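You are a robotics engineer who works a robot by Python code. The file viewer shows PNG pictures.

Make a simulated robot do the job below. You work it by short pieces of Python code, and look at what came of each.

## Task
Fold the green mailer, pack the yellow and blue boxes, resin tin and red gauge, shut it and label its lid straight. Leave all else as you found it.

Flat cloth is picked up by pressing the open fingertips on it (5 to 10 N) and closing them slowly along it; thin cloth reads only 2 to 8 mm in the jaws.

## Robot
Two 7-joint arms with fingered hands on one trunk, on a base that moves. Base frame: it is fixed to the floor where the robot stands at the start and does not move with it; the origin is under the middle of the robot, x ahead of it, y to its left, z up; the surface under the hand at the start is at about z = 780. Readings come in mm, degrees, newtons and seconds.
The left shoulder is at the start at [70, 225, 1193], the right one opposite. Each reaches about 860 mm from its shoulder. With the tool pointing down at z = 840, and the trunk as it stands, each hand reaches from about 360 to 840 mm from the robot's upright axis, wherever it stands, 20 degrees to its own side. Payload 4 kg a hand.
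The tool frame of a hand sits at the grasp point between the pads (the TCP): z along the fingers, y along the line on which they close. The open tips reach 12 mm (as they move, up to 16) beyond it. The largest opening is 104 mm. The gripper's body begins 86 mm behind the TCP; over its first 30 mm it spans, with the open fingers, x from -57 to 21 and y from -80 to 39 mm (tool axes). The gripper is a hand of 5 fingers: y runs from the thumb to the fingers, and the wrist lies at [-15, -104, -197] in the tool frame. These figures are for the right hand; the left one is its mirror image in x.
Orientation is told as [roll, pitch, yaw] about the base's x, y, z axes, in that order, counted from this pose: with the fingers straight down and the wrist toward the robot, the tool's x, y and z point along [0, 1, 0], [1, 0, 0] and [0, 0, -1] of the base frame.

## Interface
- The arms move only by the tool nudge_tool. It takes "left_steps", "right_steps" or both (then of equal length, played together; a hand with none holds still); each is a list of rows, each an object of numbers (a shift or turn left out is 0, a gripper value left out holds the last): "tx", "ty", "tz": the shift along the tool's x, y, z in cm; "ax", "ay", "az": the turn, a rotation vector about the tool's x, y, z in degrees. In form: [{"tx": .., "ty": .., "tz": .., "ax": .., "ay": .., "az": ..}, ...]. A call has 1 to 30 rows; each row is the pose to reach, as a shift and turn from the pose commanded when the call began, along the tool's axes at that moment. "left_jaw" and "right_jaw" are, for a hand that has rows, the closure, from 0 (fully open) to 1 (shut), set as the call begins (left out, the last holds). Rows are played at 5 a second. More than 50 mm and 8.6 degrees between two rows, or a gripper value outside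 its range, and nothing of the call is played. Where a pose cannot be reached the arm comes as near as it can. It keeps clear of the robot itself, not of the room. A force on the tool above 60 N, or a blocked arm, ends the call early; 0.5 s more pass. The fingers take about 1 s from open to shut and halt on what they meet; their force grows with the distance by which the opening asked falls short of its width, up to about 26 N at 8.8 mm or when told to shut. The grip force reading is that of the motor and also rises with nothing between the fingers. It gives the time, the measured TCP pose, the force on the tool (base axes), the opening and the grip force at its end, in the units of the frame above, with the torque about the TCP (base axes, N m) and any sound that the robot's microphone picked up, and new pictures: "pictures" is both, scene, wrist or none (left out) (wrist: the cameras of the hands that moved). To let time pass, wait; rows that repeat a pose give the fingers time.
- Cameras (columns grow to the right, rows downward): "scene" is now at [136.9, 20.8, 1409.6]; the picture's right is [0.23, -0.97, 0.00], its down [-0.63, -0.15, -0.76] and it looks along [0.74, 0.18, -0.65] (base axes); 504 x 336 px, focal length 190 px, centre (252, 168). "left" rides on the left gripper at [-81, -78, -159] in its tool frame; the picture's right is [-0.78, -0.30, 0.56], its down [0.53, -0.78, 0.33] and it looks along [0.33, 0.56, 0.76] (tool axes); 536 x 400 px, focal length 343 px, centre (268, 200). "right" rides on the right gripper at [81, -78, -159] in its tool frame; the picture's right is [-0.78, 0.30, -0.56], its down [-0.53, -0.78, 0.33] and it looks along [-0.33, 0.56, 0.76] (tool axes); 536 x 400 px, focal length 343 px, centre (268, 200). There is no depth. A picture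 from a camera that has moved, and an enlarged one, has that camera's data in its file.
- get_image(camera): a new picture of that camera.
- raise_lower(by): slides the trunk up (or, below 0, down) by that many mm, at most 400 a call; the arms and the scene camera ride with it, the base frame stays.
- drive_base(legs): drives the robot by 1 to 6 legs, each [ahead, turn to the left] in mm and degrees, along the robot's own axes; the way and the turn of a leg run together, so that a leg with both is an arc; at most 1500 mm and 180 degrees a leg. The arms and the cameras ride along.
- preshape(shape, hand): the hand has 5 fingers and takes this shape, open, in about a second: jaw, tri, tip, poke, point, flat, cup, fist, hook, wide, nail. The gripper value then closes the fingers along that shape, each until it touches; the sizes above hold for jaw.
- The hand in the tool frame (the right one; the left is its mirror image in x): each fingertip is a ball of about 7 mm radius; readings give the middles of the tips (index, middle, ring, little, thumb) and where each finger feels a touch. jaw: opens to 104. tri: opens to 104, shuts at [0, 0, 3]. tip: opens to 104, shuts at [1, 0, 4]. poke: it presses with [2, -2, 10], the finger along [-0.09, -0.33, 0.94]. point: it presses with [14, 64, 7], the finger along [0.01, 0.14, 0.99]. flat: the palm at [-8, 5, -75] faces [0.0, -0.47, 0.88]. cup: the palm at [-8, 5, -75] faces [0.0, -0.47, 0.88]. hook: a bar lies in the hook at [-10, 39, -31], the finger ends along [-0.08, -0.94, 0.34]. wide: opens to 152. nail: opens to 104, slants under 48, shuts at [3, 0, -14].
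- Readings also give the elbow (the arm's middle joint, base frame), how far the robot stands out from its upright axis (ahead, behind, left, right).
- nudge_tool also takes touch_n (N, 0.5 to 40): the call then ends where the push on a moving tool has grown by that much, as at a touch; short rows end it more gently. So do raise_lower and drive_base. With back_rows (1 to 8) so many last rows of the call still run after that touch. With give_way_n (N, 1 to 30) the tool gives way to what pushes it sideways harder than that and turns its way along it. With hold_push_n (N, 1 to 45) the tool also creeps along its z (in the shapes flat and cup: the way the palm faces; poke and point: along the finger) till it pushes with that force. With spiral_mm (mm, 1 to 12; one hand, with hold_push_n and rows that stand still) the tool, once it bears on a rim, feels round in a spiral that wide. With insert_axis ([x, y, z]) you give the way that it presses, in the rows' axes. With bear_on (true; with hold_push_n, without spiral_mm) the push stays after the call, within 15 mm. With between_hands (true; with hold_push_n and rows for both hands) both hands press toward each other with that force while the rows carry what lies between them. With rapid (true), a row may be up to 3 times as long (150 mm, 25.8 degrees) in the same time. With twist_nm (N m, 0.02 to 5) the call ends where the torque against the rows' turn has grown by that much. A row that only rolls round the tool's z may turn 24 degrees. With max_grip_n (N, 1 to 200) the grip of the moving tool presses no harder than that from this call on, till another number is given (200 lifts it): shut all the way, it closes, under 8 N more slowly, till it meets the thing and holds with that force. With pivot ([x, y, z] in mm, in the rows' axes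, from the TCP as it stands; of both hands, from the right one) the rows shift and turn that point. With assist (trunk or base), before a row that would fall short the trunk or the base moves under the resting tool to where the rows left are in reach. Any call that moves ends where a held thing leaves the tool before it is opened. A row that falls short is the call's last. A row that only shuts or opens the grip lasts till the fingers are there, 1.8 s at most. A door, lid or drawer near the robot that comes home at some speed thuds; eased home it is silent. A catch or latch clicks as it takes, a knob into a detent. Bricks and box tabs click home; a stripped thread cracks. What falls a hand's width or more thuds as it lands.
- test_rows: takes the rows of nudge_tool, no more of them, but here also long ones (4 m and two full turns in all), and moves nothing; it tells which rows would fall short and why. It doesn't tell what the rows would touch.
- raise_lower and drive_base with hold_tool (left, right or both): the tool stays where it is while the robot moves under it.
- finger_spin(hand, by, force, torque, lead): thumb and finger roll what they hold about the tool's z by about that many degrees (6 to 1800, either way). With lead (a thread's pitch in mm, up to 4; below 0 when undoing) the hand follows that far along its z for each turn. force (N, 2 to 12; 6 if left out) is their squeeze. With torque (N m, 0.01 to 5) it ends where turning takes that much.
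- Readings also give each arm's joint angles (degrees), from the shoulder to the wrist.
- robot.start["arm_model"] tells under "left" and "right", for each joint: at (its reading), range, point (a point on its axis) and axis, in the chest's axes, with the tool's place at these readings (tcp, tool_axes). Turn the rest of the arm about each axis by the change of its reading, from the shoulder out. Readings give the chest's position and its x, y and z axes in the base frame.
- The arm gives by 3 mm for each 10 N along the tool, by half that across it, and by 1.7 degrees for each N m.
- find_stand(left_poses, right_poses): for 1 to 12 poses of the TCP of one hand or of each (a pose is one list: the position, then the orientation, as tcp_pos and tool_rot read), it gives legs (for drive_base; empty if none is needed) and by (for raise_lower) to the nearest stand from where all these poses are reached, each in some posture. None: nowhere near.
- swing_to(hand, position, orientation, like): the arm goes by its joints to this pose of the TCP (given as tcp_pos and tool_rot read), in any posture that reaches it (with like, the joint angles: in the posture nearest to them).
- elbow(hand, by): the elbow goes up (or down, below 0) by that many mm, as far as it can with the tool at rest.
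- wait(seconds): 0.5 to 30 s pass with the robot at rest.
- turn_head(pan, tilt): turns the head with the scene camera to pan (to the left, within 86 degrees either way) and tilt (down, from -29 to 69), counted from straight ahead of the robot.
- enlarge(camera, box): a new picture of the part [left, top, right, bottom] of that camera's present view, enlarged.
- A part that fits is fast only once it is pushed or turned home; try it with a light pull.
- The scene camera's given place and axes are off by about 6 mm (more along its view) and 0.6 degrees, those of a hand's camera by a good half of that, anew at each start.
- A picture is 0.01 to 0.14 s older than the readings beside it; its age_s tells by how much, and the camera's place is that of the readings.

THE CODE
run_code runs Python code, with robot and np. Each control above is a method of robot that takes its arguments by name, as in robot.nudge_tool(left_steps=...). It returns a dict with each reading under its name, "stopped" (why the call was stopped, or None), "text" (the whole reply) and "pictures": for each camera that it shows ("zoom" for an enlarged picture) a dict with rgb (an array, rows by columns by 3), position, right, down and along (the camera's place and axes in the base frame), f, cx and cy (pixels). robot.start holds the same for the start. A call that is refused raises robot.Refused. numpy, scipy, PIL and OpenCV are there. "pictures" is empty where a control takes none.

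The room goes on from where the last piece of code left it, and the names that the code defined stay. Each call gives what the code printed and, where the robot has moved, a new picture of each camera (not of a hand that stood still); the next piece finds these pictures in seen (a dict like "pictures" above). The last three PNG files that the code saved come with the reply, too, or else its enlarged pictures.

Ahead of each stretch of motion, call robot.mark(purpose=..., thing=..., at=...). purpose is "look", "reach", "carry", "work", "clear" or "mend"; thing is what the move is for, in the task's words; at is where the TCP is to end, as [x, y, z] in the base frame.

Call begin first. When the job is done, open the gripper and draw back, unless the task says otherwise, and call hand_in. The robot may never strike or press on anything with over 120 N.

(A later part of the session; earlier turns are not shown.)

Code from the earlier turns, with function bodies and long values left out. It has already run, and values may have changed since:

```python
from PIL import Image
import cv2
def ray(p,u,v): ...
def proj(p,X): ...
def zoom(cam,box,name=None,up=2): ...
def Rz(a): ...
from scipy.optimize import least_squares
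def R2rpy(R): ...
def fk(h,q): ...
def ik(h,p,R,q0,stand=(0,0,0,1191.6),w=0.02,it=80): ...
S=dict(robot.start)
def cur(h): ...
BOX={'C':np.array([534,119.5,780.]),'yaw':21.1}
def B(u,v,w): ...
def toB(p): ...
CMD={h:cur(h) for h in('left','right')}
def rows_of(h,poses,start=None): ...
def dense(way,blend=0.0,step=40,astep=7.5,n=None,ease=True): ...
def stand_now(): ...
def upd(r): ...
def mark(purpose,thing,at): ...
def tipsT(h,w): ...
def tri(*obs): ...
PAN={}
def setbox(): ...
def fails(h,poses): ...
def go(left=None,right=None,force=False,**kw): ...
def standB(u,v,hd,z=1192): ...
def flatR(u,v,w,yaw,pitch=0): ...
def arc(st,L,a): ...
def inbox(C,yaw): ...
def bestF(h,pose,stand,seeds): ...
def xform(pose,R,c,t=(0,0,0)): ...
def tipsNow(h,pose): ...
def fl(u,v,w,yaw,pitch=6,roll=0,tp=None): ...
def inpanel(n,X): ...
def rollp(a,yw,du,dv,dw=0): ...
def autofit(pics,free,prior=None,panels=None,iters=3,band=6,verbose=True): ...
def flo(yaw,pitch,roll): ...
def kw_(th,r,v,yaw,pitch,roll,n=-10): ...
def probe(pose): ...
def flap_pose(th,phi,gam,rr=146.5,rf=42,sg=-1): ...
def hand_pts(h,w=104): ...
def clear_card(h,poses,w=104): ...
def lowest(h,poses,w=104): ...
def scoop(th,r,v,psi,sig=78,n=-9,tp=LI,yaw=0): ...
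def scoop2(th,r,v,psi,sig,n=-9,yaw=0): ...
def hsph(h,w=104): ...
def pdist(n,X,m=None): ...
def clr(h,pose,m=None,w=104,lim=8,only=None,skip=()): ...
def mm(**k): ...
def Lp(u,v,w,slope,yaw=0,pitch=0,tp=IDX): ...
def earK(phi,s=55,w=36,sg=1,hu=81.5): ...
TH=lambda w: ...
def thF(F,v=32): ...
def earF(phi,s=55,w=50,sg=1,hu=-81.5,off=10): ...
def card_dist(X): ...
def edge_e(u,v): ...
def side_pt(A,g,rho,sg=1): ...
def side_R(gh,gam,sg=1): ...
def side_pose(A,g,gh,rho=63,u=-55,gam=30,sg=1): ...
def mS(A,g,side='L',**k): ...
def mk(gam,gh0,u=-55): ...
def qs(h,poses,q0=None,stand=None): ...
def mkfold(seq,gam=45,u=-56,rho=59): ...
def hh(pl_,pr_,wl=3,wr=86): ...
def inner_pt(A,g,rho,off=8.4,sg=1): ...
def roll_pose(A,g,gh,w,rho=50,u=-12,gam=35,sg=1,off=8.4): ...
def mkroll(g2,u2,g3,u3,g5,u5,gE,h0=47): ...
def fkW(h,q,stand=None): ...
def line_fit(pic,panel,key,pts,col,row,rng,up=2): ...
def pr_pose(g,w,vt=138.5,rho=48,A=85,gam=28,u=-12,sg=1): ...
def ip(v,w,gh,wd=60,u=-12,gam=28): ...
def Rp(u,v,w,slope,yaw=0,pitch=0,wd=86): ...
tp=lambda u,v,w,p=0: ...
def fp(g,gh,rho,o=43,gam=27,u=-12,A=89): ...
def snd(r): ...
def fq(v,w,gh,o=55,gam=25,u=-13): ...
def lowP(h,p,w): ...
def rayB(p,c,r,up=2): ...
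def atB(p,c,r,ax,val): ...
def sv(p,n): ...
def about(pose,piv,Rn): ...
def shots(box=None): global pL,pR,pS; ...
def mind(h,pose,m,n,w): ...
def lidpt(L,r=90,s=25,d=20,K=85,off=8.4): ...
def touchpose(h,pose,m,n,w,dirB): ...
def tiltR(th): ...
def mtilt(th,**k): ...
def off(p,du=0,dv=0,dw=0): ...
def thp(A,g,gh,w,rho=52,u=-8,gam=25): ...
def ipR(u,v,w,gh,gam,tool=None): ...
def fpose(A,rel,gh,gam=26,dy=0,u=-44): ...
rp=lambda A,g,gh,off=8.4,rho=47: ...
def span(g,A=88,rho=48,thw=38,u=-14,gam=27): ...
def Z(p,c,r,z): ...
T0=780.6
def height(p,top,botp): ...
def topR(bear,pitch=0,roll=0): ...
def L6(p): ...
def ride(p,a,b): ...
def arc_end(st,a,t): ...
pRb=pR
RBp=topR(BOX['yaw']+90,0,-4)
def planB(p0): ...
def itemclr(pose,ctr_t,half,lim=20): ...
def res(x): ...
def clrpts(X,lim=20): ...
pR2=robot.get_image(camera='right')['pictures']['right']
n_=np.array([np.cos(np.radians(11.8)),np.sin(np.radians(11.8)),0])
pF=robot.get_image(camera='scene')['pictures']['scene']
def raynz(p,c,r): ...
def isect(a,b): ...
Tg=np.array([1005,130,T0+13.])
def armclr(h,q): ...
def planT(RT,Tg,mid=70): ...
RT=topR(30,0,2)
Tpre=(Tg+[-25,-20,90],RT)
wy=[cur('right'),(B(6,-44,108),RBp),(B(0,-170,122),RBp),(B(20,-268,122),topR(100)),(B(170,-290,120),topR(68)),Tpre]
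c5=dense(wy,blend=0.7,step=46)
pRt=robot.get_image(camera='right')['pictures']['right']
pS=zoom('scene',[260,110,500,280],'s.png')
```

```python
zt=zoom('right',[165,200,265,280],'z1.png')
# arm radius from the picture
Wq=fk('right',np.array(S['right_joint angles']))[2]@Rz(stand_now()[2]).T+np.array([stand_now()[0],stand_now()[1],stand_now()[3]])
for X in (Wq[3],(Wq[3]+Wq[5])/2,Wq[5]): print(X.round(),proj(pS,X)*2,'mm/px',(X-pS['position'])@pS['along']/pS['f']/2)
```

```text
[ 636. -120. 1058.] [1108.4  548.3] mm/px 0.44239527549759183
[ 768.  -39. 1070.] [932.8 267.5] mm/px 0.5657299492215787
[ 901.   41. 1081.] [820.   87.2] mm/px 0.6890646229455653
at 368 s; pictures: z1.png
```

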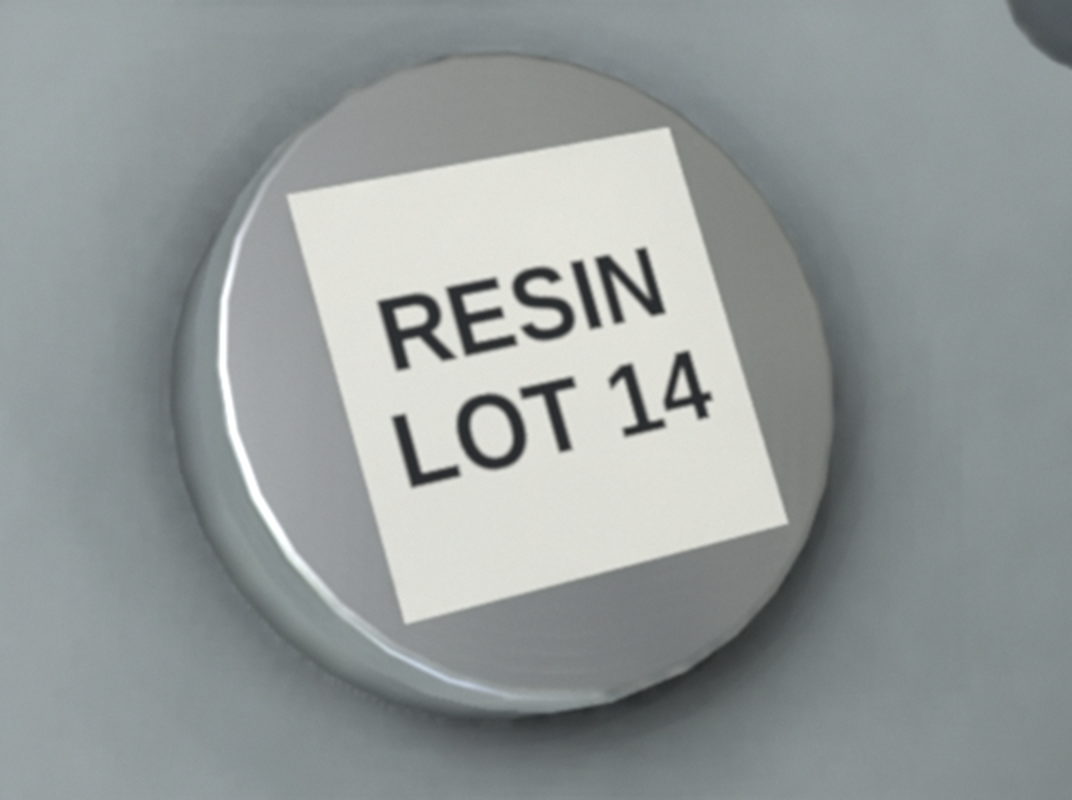

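```python
top=[(490,52),(640,90),(770,215),(832,400),(790,575),(685,668),(530,706),(390,665),(270,535),(219,360),(245,200),(350,95)]
bot=[(172,400),(195,520),(262,625),(350,685),(450,714),(190,295)]
def res(x):
    return [np.linalg.norm(Z(zt,c,r,T0+x[3])[:2]-x[:2])-x[2] for c,r in top]+[np.linalg.norm(Z(zt,c,r,T0+0.5)[:2]-x[:2])-x[2] for c,r in bot]
s=least_squares(res,[1005,130,26,12]);print(s.x,np.round(s.fun,1));tin=s.x
for bb,rl in((30,0),(30,4),(36,4)):
    RT=topR(bb,0,rl);Tg=np.array([tin[0],tin[1],T0+12.2])+RT[:,0]*[1,1,0]*2.5
    g=dense([cur('right'),(Tg+[0,0,40],RT),(Tg,RT)],blend=0.5,step=35);o,w=qs('right',g);print(o[-1].round(),w,armclr('right',o[-1]),fails('right',g))
import copy
st=stand_now()
for dz in (40,60):
    st2=(st[0],st[1],st[2],st[3]+dz);o,w=qs('right',g,stand=st2);print(dz,o[-1].round(),w)
q=o[-1]
RT=topR(30,0,2);Tg=np.array([tin[0],tin[1],T0+12.2])+RT[:,0]*[1,1,0]*2.5
g=dense([cur('right'),(Tg+[0,0,40],RT),(Tg,RT)],blend=0.5,step=35)
for q0 in ([26,61,-7,62,56,-59,5],[10,80,15,62,70,-59,5],[-10,90,35,62,90,-59,5]):
    q1=ik('right',*cur('right'),q0,st)[0];o,w=qs('right',g,q0=q1)
    W=lambda q: (fk('right',q)[2]@Rz(st[2]).T+np.array([st[0],st[1],st[3]]))[3].round()
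    print(q1.round(),W(q1),o[-1].round(),W(o[-1]),armclr('right',o[-1]))
```

```text
[1012.3  138.1   27.7   10.8] [ 0.3  0.3 -0.3 -0.1  0.2 -0.2  0.3  0.6 -0.2 -0.5  0.3 -0.1 -0.1  0.4  0.5 -0.1 -0.7 -0.5]
[ 42.  48. -14.  35.  51. -46.  -9.] 0.0672943651816483 -3 dR None
[ 44.  48. -12.  31.  55. -47. -14.] 0.10733543621074126 1 dR None
[ 48.  47. -12.  24.  60. -48. -28.] 0.22496887984330854 7 dR None
40 [ 51.  44. -10.  12.  62. -41. -37.] 4.7643485961088965
60 [ 45.  43.  -8.  19.  60. -39. -33.] 11.356353229948962
[ 26.  61.  -7.  63.  56. -59.   5.] [ 635. -123. 1059.] [ 43.  48. -13.  33.  53. -47. -12.] [ 643.  -32. 1043.] -1 dR
[ 27.  64. -12.  63.  60. -57.   7.] [ 638. -129. 1070.] [ 43.  49. -18.  33.  56. -46. -11.] [ 644.  -35. 1046.] 2 dR
[-61. 116.  11.  63. 137. -17.  -3.] [ 670.  -83. 1251.] [-61. 115.   6.  69. 159.  -3. -24.] [ 669.  -90. 1247.] 114 dR
at 368 s; pictures: scene
```

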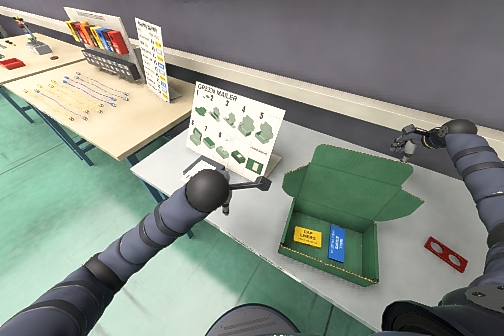

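```python
def swivel(h,q,dz):
    st=stand_now();q=np.array(q,float);P=fkW(h,q);z0=fk(h,q)[2][3][2]
    for i in range(400):
        pp,RR,pts,axs=fk(h,q)
        if pts[3][2]-z0>=dz:break
        J=np.r_[np.cross(axs,pp-pts).T,200*axs.T];n=np.linalg.svd(J)[2][-1]
        if fk(h,q+n)[2][3][2]<pts[3][2]:n=-n
        q=ik(h,P[0],P[1],q+n,st)[0]
    return q
for dz in (40,60,80,100):
    q1=swivel('right',S['right_joint angles'],dz);o,w=qs('right',g,q0=q1)
    print(dz,q1.round(),W(q1),o[-1].round(),W(o[-1]),armclr('right',o[-1]),round(w,1))
    if dz in(60,80):
        wy=[(Tg,RT),(Tg+[-10,-12,50],RT),(B(170,-290,116),topR(68)),(B(20,-268,120),topR(100)),(B(0,-170,118),RBp),(B(6,-44,112),RBp),(B(10,-42,28),RBp)]
        o2,w2=qs('right',dense(wy,blend=0.7,step=46),q0=o[-1]);print(o2[::3].round(),o2[-1].round(),w2)
```

```text
40 [ 33.  69. -28.  63.  68. -51.  10.] [ 646. -136. 1099.] [ 45.  52. -30.  33.  65. -43.  -8.] [ 649.  -42. 1058.] 13 dR 0.1
60 [ 40.  73. -42.  63.  73. -47.  12.] [ 651. -140. 1119.] [ 48.  54. -41.  33.  73. -40.  -7.] [ 654.  -46. 1068.] 21 dR 0.1
[[  46.   58.  -42.   41.   72.  -42.   -1.]
 [  17.   87.  -38.   74.   99.  -32.   -8.]
 [  31.  109.  -73.   92.  157.  -24.  -68.]
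 [  45.  120.  -90.  103.  160.  -36.  -93.]
 [  48.  127.  -95.  116.  154.  -40. -107.]
 [  32.  119.  -76.  133.  141.  -22.  -91.]
 [ -21.  109.  -32.  130.  119.   -1.  -63.]] [-32. 107. -25. 128. 118.   1. -64.] 0.259024327075863
80 [ 51.  75. -59.  63.  79. -43.  13.] [ 655. -140. 1139.] [ 52.  56. -57.  33.  84. -37.  -6.] [ 659.  -48. 1082.] 31 dR 0.1
[[  52.   61.  -58.   41.   82.  -38.    0.]
 [  35.   88.  -58.   74.  101.  -31.   -8.]
 [  41.  109.  -79.   92.  147.  -26.  -60.]
 [  54.  120.  -94.  103.  152.  -37.  -87.]
 [  56.  127.  -98.  116.  146.  -43. -100.]
 [  41.  118.  -82.  133.  131.  -25.  -82.]
 [   8.  101.  -55.  130.   89.  -12.  -38.]] [  7.  97. -56. 128.  84. -12. -36.] 0.24232768374662492
100 [ 66.  77. -80.  63.  85. -39.  14.] [ 659. -138. 1159.] [ 59.  58. -77.  33.  98. -32.  -6.] [ 665.  -47. 1099.] 43 dR 0.1
at 368 s; pictures: none, as the robot has not moved
```

```python
RT=topR(30,-1,1.5);Tg=np.array([tin[0],tin[1],T0+12.2])+RT[:,0]*[1,1,0]*3
mark('reach','resin tin',Tg)
r=robot.elbow(hand='right',by=60);upd(r);print(r['stopped'],S['right_elbow'],S['right_joint angles'],cur('right')[0]-CMD['right'][0])
g=dense([CMD['right'],(Tg+[-1,-1,40],RT),(Tg+[0,0,4],RT)],blend=0.5,step=35)
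o,w=qs('right',g);print(o[-1].round(),armclr('right',o[-1]))
r=go(right=g);print(S['right_elbow'],armclr('right',S['right_joint angles']),cur('right')[0]-Tg)
pR1=robot.get_image(camera='right')['pictures']['right'];sv(pR1,'r.png');pS=zoom('scene',[260,110,500,280],'s.png')
```

```text
None [646.4, -142.3, 1113.3] [37.2, 71.6, -36.6, 62.7, 71.2, -48.4, 11.5] [-1.4  0.   1. ]
[ 48.  53. -38.  33.  69. -43.  -7.] 20 dR
t 371.4 stopped: None
   right_force: [-0.1, 1.1, 0.3]
   right_wrist_torque: [0.01, 0.01, -0.04]
   right_grip_width: 76.4
   right_grasp_force: 0.0
   right_fingertips: [[5.7, 45.0, 4.1], [-10.7, 44.8, 4.2], [-26.3, 46.3, 0.5], [-42.2, 46.9, -13.9], [-0.7, -46.9, 3.0]]
   right_joint angles: [48.1, 52.6, -36.9, 32.0, 68.4, -42.9, -7.1]
   right joints allow a turn about the tool's z of: [60.0, 0.0]
   right tcpB [ 438.  -186.7   15.1] cmd err [ 1.2  0.1 -1.1] 0.1
[657.9, -39.6, 1064.6] 19 dR [1.  0.6 2.9]
at 371 s; pictures: scene, right, r.png, s.png
```

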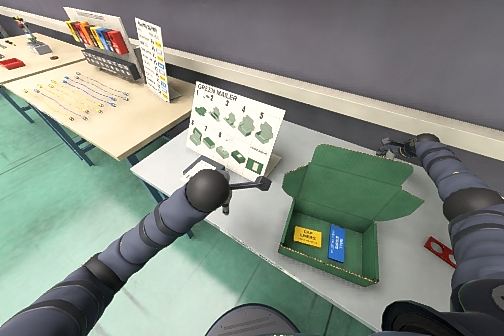

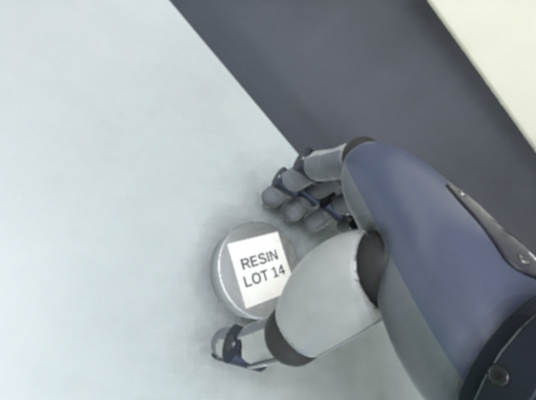

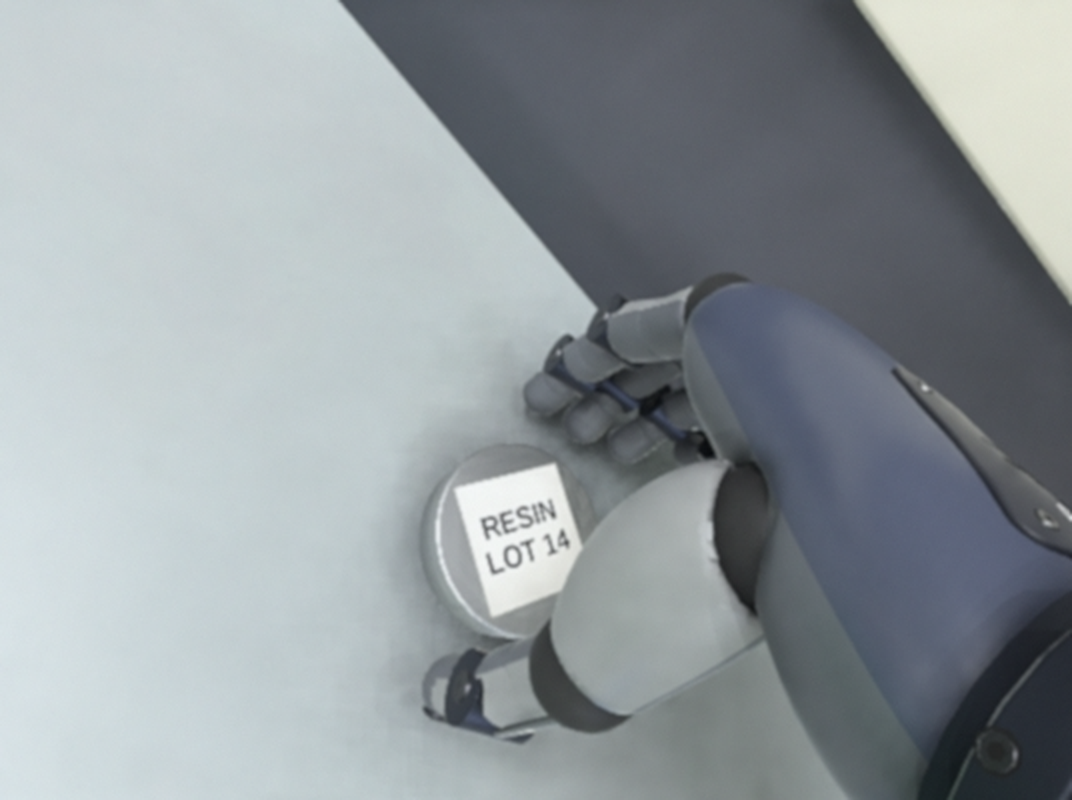

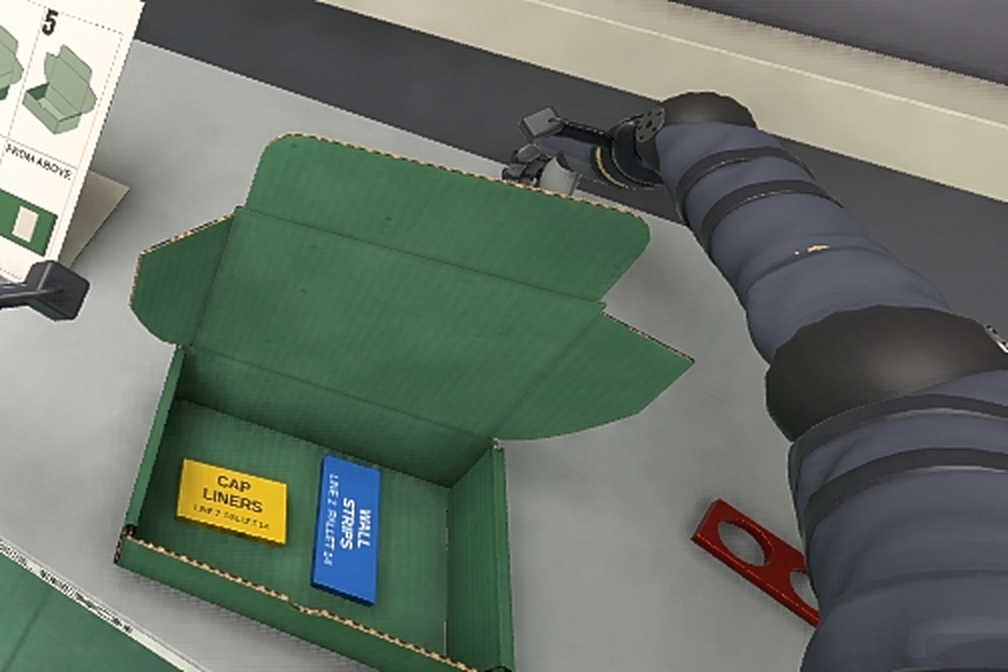

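```python
X=[tri((zt,a[0]/2,a[1]/2),(pR1,b[0]/2,b[1]/2)) for a,b in [((287,194),(455,488)),((669,127),(556,464)),((405,625),(492,616))]]
print([(x[0].round(1).tolist(),x[1]) for x in X])
for z in (791.4,793):
    c=(Z(pR1,556,464,z)+Z(pR1,492,616,z))/2;P,R=cur('right');print(c,(c-P)@R)
```

```text
[([1000.6, 160.8, 791.9], [np.float64(0.6), np.float64(0.6)]), ([1035.0, 149.6, 791.5], [np.float64(0.7), np.float64(0.7)]), ([990.3, 126.6, 790.1], [np.float64(0.4), np.float64(0.4)])]
[1011.8  138.1  791.4] [-2.9 -1.5  4.3]
[1010.8  138.4  793. ] [-2.1 -2.3  2.7]
at 371 s; pictures: none, as the robot has not moved
```

```python
Tc=(CMD['right'][0]+[-0.8,-0.6,-3.4],RT)
r=go(right=[Tc],quiet=True);print(cur('right')[0][2]-T0,S['right_force'],S.get('right_touch'))
r=go(right=[Tc,Tc,Tc],rj=1.0,max_grip_n=10)
pR1=robot.get_image(camera='right')['pictures']['right'];sv(pR1,'r.png')
```

```text
13.600000000000023 [0.2, -0.2, -0.4] [[6.7, 20.7, 3.9], [-10.9, 21.2, 10.5], None, None, [-0.5, -24.3, 2.3]]
t 373.8 stopped: None
   right_force: [0.0, 0.6, -0.5]
   right_mean force: [0.15, -0.03, -0.03]
   right_wrist_torque: [0.0, 0.01, 0.0]
   right_grip_width: 46.9
   right_grasp_force: 10.0
   right_fingertips: [[6.0, 29.9, 4.1], [-10.8, 30.5, 3.5], [-27.6, 23.7, 0.4], [-42.1, 26.5, -10.9], [0.2, -34.1, 3.5]]
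   right_touch: [[4.7, 24.1, 4.6], [-9.5, 26.4, 3.9], -, -, [0.2, -28.9, 3.5]]
   right_joint angles: [47.8, 52.5, -36.7, 31.9, 68.5, -42.5, -7.2]
   right joints allow a turn about the tool's z of: [60.0, 0.0]
   right tcpB [ 436.3 -186.6   13.9] cmd err [0.4 0.4 1.1] 0.1
at 374 s; pictures: scene, right, r.png
```

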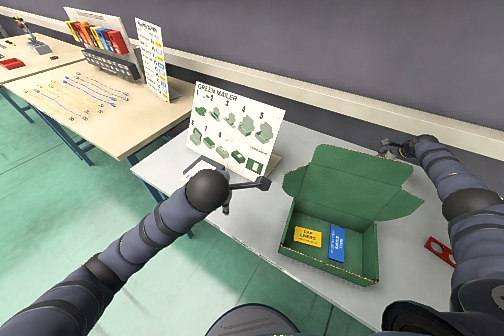

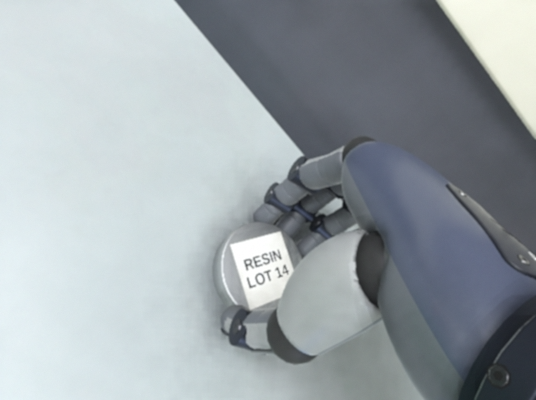

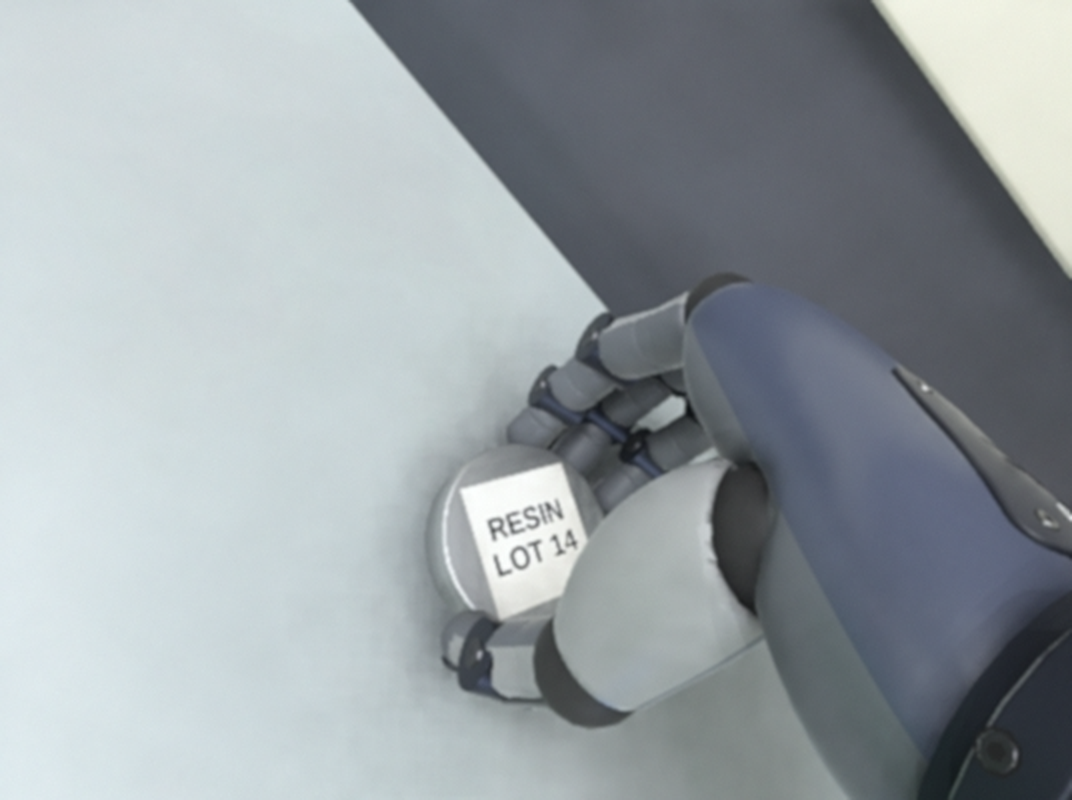

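```python
mark('carry','resin tin',B(14,-42,28))
RTp=topR(BOX['yaw']+85,-1,1.5)
wy=[CMD['right'],(Tg+[-12,-12,42],RT),(B(300,-250,70),topR(48,-1,1.5))]
c6=dense(wy,blend=0.5,step=40)
o,w=qs('right',c6);print([armclr('right',q) for q in o])
r=go(right=c6);print(S['right_elbow'])
pR1=robot.get_image(camera='right')['pictures']['right'];sv(pR1,'r.png')
rest=lambda:dense([CMD['right'],(B(170,-290,100),topR(68,-1,1.5)),(B(20,-268,120),topR(98,-1,1.5)),(B(0,-170,118),RTp),(B(8,-44,112),RTp),(B(12,-42,60),RTp),(B(12,-42,34),RTp)],blend=0.7,step=44)
for dz in (0,):
    o,w=qs('right',rest());print(o[::3].round(),o[-1].round(),w)
print(robot.test_rows(right_steps=rows_of('right',rest()))['text'][:600])
```

```text
['31 dR', '58 dR', '81 dR', '102 dR', '119 dR', '125 dR']
t 375.8 stopped: stopped in row 6 (right hand): the held thing left the tool; the commanded pose is now the measured one
   right_force: [-0.4, -0.3, -0.4]
   right_wrist_torque: [0.01, -0.01, 0.0]
   right_grip_width: 20.3
   right_grasp_force: 0.1
   right_fingertips: [[5.7, 15.3, 3.8], [-10.5, 19.1, 3.6], [-27.2, 15.6, -0.3], [-43.2, 15.9, -11.9], [0.0, -19.1, 2.5]]
   right_joint angles: [5.5, 92.5, -36.4, 76.3, 117.4, -26.1, -22.8]
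   right joints allow a turn about the tool's z of: [0.0, -60.0]
   stopped in row 6 (right hand): the held thing left the tool; the commanded pose is now the measured one
   right tcpB [ 301.1 -249.2   72.1] cmd err [0. 0. 0.] 0.0
[627.4, -208.2, 1198.4]
[[  5.  98. -43.  80. 134. -22. -36.]
 [ 42. 112. -85.  94. 157. -30. -77.]
 [ 49. 123. -94. 107. 155. -40. -96.]
 [ 44. 124. -89. 123. 147. -35. -96.]
 [ 18. 114. -59. 134. 128. -18. -64.]
 [-18. 102. -33. 126.  99. -10. -39.]] [-18. 102. -33. 126.  99. -10. -39.] 0.27072538484868786
every row is in reach
right fingertips at the last pose, as now bent (base frame): [[554.0, 115.0, 810.0], [571.0, 120.0, 810.0], [586.0, 123.0, 813.0], [602.0, 130.0, 825.0], [566.0, 100.0, 811.0]]
at 376 s; pictures: scene, right, r.png
```

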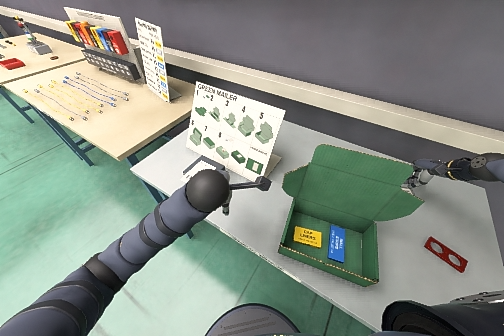

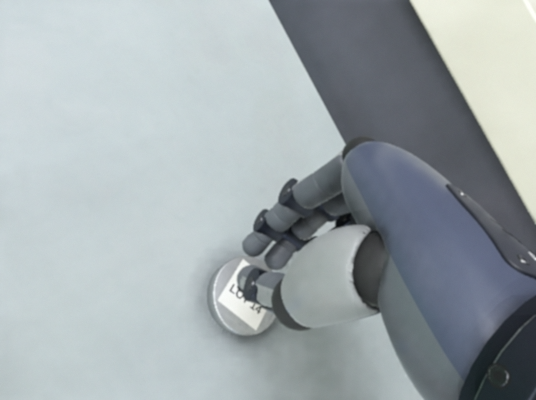

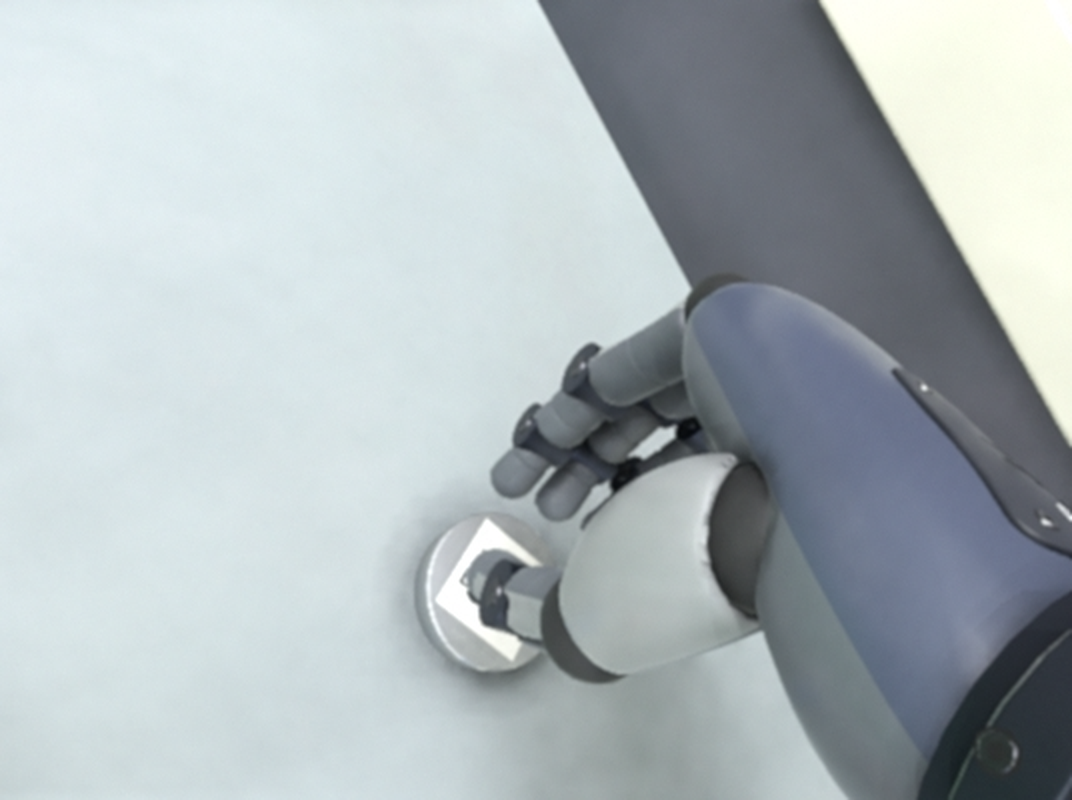

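```python
zt=zoom('right',[195,245,295,345],'z1.png')
print(snd(r))
top=[(487,513),(440,540),(424,595),(440,645),(490,670)]
c=(Z(pR1,486,517,791.4)+Z(pR1,513,661,791.4))/2;print(c,toB(c),(c-cur('right')[0])@cur('right')[1])
```

```text
[]
[930.   15.2 791.4] [ 313.7 -271.2   10.8] [-26.6   3.   60.7]
at 376 s; pictures: z1.png
```

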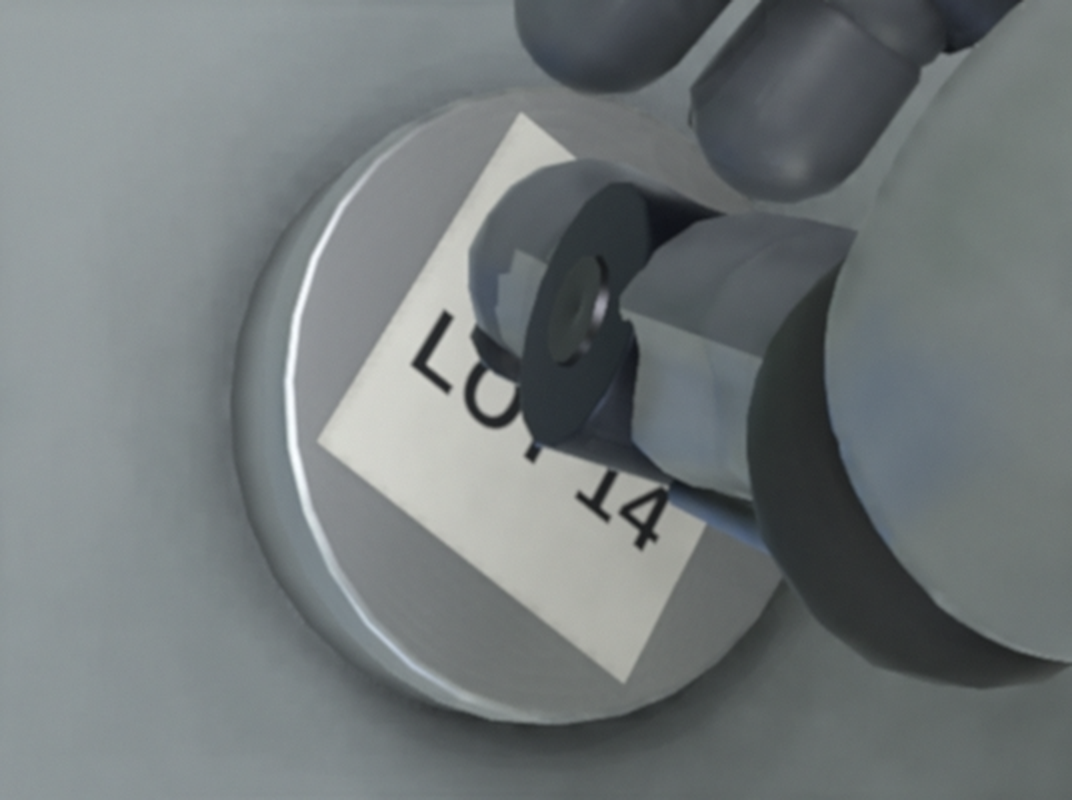

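```python
top=[(540,87),(400,140),(320,240),(289,380),(310,520),(400,650),(540,720),(680,690),(775,590)]
def res(x): return [np.linalg.norm(Z(zt,c,r,T0+10.8)[:2]-x[:2])-27.5 for c,r in top]
s=least_squares(res,[930,15]);print(s.x,np.round(s.fun,1));tin2=s.x
mark('mend','resin tin',[tin2[0],tin2[1],T0+11])
r=robot.preshape(shape='tri',hand='right');upd(r);print(S['right_fingertips'],S['right_grip_width'])
r=robot.elbow(hand='right',by=-125);upd(r);print(r['stopped'],S['right_elbow'],S['right_joint angles'],cur('right')[0]-CMD['right'][0])
pR1=robot.get_image(camera='right')['pictures']['right'];sv(pR1,'r.png')
for bb in (48,60,75):
    RT=topR(bb,-0.5,0);Tg=np.array([tin2[0],tin2[1],T0+11.0])
    g=dense([cur('right'),(Tg+[0,0,35],RT),(Tg,RT)],blend=0.5,step=35);o,w=qs('right',g);print(bb,o[-1].round(),w,armclr('right',o[-1]))
```

```text
[929.5  14.9] [ 0.2 -0.1  0.  -0.1  0.1 -0.1  0.2  0.1 -0.2]
[[8.3, 50.7, 4.8], [-9.3, 55.8, 4.9], [-25.0, -7.1, -53.0], [-36.1, -9.4, -59.0], [-0.2, -57.1, 1.5]] 98.0
None [624.3, -207.7, 1190.3] [45.3, 91.4, -74.0, 76.2, 113.8, -27.7, -21.1] [ 0.2 -0.2 -0.2]
48 [ 41.  84. -77.  64. 130. -23. -40.] 0.03614850759340638 114 dR
60 [ 42.  82. -76.  57. 143. -33. -63.] 0.06928441794683564 123 dR
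75 [ 43.  77. -73.  45. 146. -49. -82.] 0.06432003423661885 123 dR
at 380 s; pictures: scene, right, r.png
```

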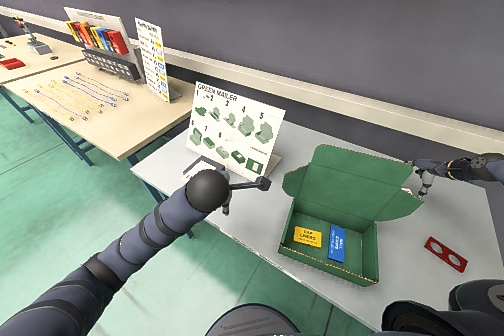

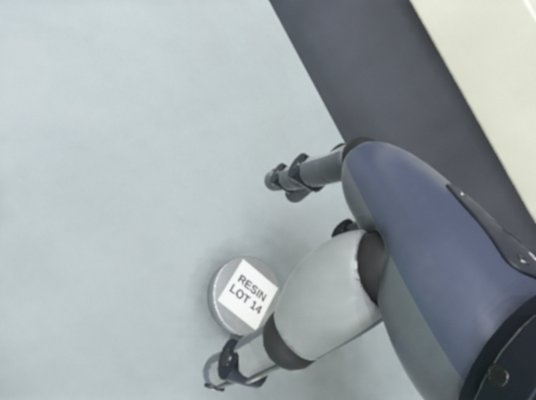

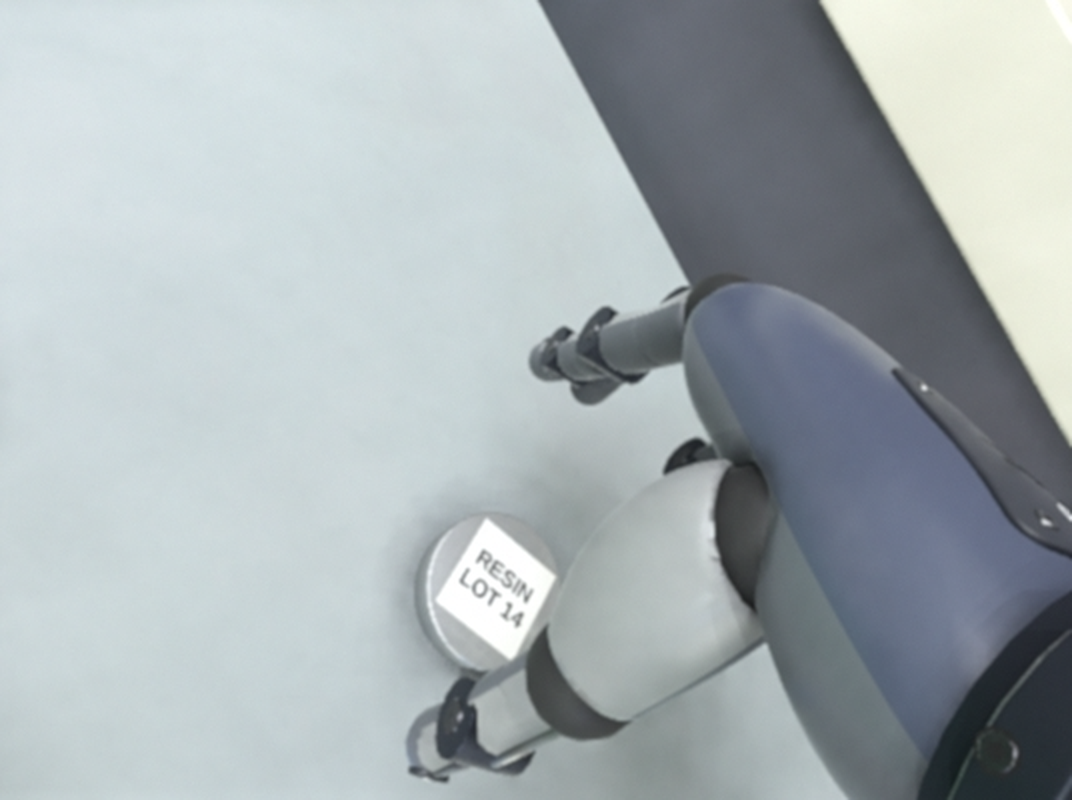

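```python
print(r['text'][:500])
def swiveldn(h,q,dz,pr=True):
    st=stand_now();q=np.array(q,float);P=fkW(h,q);z0=fk(h,q)[2][3][2]
    for i in range(400):
        pp,RR,pts,axs=fk(h,q)
        if pr and i%15==0: print(q.round(),round(pts[3][2]-z0))
        if z0-pts[3][2]>=dz:break
        J=np.r_[np.cross(axs,pp-pts).T,200*axs.T];n=np.linalg.svd(J)[2][-1]
        if fk(h,q+n)[2][3][2]>pts[3][2]:n=-n
        q=ik(h,P[0],P[1],q+n,st)[0]
    return q
ql=swiveldn('right',S['right_joint angles'],130)
RT=topR(60,-0.5,0);Tg=np.array([tin2[0],tin2[1],T0+11.0])
pre=(Tg+[0,0,55],RT)
q1=ik('right',*pre,[10,62,10,62,75,-60,-25],stand_now())[0];print(q1.round())
q0=np.array(S['right_joint angles'])
for t in np.linspace(0,1,9):
    p=fkW('right',q0*(1-t)+q1*t);print(toB(p[0]).round(),np.round(R2rpy(p[1])),clr('right',p,lim=30))
```

```text
t: 379.5
left_tcp_pos: [370.5, 406.8, 930.9]
left_tool_rot: [-0.4, -0.1, 53.2]
left_force: [0.2, -0.4, 0.2]
left_wrist_torque: [0.02, -0.02, 0.0]
left_grip_width: 61.6
left_grasp_force: 0.0
left_shape: jaw
left_fingertips: [[-5.9, 36.9, 4.0], [10.7, 37.4, 4.2], [28.1, 39.1, 0.3], [42.5, 41.3, -11.6], [-0.2, -39.5, 2.5]]
left_joint angles: [39.6, 12.0, -56.0, 123.9, 10.3, -113.9, 59.6]
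left_elbow: [64.4, 439.4, 949.7]
right_tcp_pos: [910.0, 30.4, 852.5]
right_tool_rot: [1.2, 0.7, 47.7]
right_forc
[ 45.  91. -74.  76. 114. -28. -21.] 0
[ 56.  91. -84.  76. 113. -28. -21.] -1
[ 67.  91. -95.  76. 113. -28. -21.] -2
[  78.   91. -105.   76.  112.  -28.  -20.] -4
[  88.   91. -116.   76.  112.  -29.  -20.] -5
[  99.   92. -126.   76.  111.  -29.  -20.] -7
[ 110.   92. -136.   76.  110.  -30.  -20.] -9
[ 120.   92. -145.   76.  109.  -30.  -19.] -12
[ 120.   92. -145.   76.  109.  -30.  -19.] -12
[ 120.   92. -145.   76.  109.  -30.  -19.] -12
[ 120.   92. -145.   76.  109.  -30.  -19.] -12
[ 120.   92. -145.   76.  109.  -30.  -19.] -12
[ 120.   92. -145.   76.  109.  -30.  -19.] -12
[ 120.   92. -145.   76.  109.  -30.  -19.] -12
[ 120.   92. -145.   76.  109.  -30.  -19.] -12
[ 120.   92. -145.   76.  109.  -30.  -19.] -12
[ 120.   92. -145.   76.  109.  -30.  -19.] -12
[ 120.   92. -145.   76.  109.  -30.  -19.] -12
[ 120.   92. -145.   76.  109.  -30.  -19.] -12
[ 120.   92. -145.   76.  109.  -30.  -19.] -12
[ 120.   92. -145.   76.  109.  -30.  -19.] -12
[ 120.   92. -145.   76.  109.  -30.  -19.] -12
[ 120.   92. -145.   76.  109.  -30.  -19.] -12
[ 120.   92. -145.   76.  109.  -30.  -19.] -12
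[ 120.   92. -145.   76.  109.  -30.  -19.] -12
[ 120.   92. -145.   76.  109.  -30.  -19.] -12
[ 120.   92. -145.   76.  109.  -30.  -19.] -12
[ -2.  63.  18.  64.  83. -62. -42.]
[ 302. -247.   72.] [ 1.  1. 48.] 
[ 319. -218.   82.] [-0.  0. 54.] 
[ 332. -196.   89.] [-1. -1. 58.] 
[ 340. -182.   94.] [-2. -1. 61.] 
[ 345. -179.   96.] [-2. -2. 63.] 
[ 345. -186.   94.] [-2. -2. 64.] 
[ 341. -204.   88.] [-2. -1. 64.] 
[ 331. -233.   79.] [-1. -1. 62.] 
[ 313. -271.   66.] [ 0.  0. 60.]
at 380 s; pictures: none, as the robot has not moved
```

```python
RT=topR(60,-1.2,0);Tg=np.array([tin2[0],tin2[1],T0+11.0])+RT[:,0]*[1,1,0]*0.5+RT[:,1]*[1,1,0]*1.5
pre=(Tg+[0,0,58],RT)
l6=L6(pre)
r=robot.swing_to(hand='right',position=l6[:3],orientation=l6[3:],like=[float(x) for x in q1]);upd(r);CMD['right']=pre
print(r['stopped'],S['right_joint angles'],S['right_elbow'],cur('right')[0]-pre[0])
r=go(right=[(Tg+[0,0,30],RT),(Tg+[0,0,12],RT),(Tg+[0,0,5],RT)],rj=1-76/104,quiet=True)
print(cur('right')[0]-Tg,S['right_fingertips'])
r=go(right=[(Tg+[0,0,1],RT),(Tg+[0,0,-2],RT)],touch_n=2.5)
pR1=robot.get_image(camera='right')['pictures']['right'];sv(pR1,'r.png')
```

```text
None [-0.1, 63.0, 17.1, 63.2, 81.5, -63.4, -42.0] [600.1, -187.6, 1049.4] [ 0.7 -0.3  0.3]
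[-0.1 -0.1  5.5] [[9.0, 44.8, 4.1], [-8.6, 44.9, 4.2], [-25.3, -6.4, -55.6], [-35.9, -8.2, -62.4], [0.1, -45.5, 3.1]]
t 387.8 stopped: stopped in row 2 (right hand): the force on the tool changed by as much as was asked; the commanded pose now lies on the row's line, as far along as the tool got
   right_force: [0.7, -0.3, 1.2]
   right_wrist_torque: [0.02, -0.03, -0.01]
   right_grip_width: 76.6
   right_grasp_force: 0.1
   right_fingertips: [[9.0, 44.8, 4.1], [-8.6, 44.9, 4.2], [-25.3, -6.4, -55.6], [-35.9, -8.2, -62.4], [0.3, -45.8, 2.7]]
   right_touch: [-, [-12.7, 44.9, 12.1], -, -, -]
   right_joint angles: [4.1, 58.1, 13.2, 56.2, 80.3, -59.5, -48.6]
   right joints allow a turn about the tool's z of: [150.0, -30.0]
   stopped in row 2 (right hand): the force on the tool changed by as much as was asked; the commanded pose now lies on the row's line, as far along as the tool got
   right tcpB [ 314.7 -269.5   11.8] cmd err [0. 0. 0.] 0.0
at 388 s; pictures: scene, right, r.png
```

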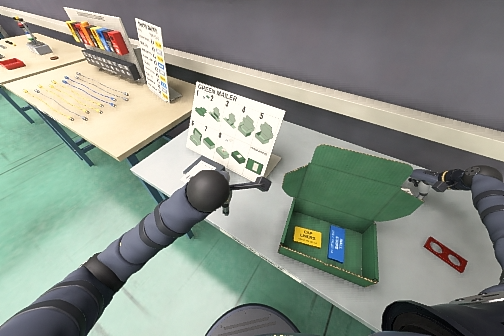

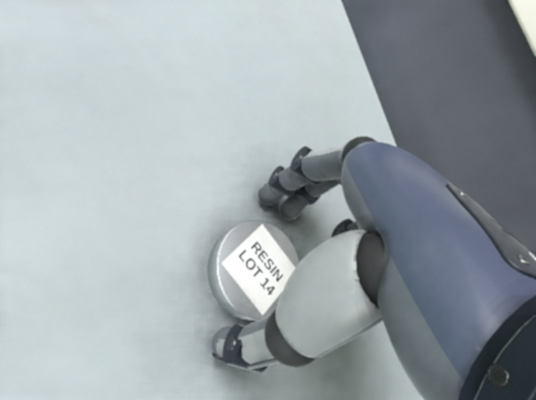

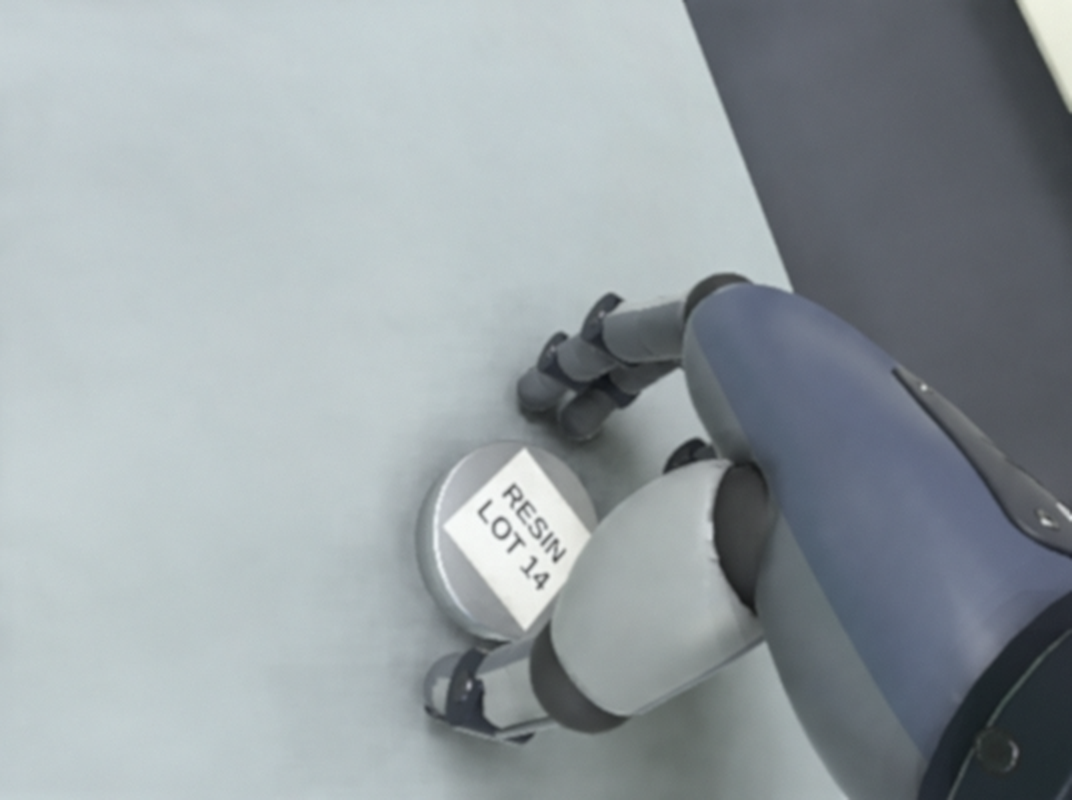

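```python
Tc=CMD['right']
r=go(right=[Tc,Tc,Tc],rj=1.0,max_grip_n=9)
pA=robot.get_image(camera='right')['pictures']['right']
mark('carry','resin tin',B(14,-42,28))
r=go(right=[(Tc[0]+[0,0,8],Tc[1]),(Tc[0]+[-8,-8,20],Tc[1])])
pB=robot.get_image(camera='right')['pictures']['right']
Image.fromarray(np.hstack([cv2.resize(p['rgb'][200:340,190:330],None,fx=4,fy=4,interpolation=cv2.INTER_CUBIC) for p in(pA,pB)])).save('r.png')
```

```text
t 389.9 stopped: None
   right_force: [-0.2, 0.1, 1.1]
   right_mean force: [0.07, 0.2, 0.67]
   right_wrist_torque: [-0.02, 0.02, -0.03]
   right_grip_width: 47.5
   right_grasp_force: 8.9
   right_fingertips: [[8.9, 29.0, 4.0], [-8.7, 29.8, 4.3], [-25.1, -6.9, -61.4], [-36.0, -8.3, -65.8], [0.0, -34.8, 3.6]]
   right_touch: [[6.8, 24.0, 3.9], [-8.0, 25.0, 3.9], -, -, [0.6, -29.6, 4.4]]
   right_joint angles: [4.2, 58.1, 13.1, 56.2, 80.2, -59.6, -48.6]
   right joints allow a turn about the tool's z of: [150.0, -30.0]
   right tcpB [ 314.8 -269.4   11.8] cmd err [0.2 0.1 0. ] 0.0
t 390.8 stopped: None
   right_force: [-0.2, 0.0, -0.7]
   right_wrist_torque: [0.02, 0.01, 0.03]
   right_grip_width: 47.7
   right_grasp_force: 9.0
   right_fingertips: [[8.9, 29.0, 4.0], [-8.7, 29.8, 4.3], [-24.8, -6.5, -64.9], [-37.1, -6.0, -70.2], [0.0, -34.8, 3.6]]
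   right_touch: [[6.9, 24.2, 4.3], [-8.1, 24.9, 3.7], -, -, [1.1, -29.9, 3.6]]
   right_joint angles: [-2.4, 59.9, 17.8, 62.0, 81.2, -60.5, -45.2]
   right joints allow a turn about the tool's z of: [160.0, -40.0]
   right tcpB [ 303.8 -273.9   31.4] cmd err [-0.4 -0.1 -0.4] 0.2
at 391 s; pictures: scene, right, r.png
```

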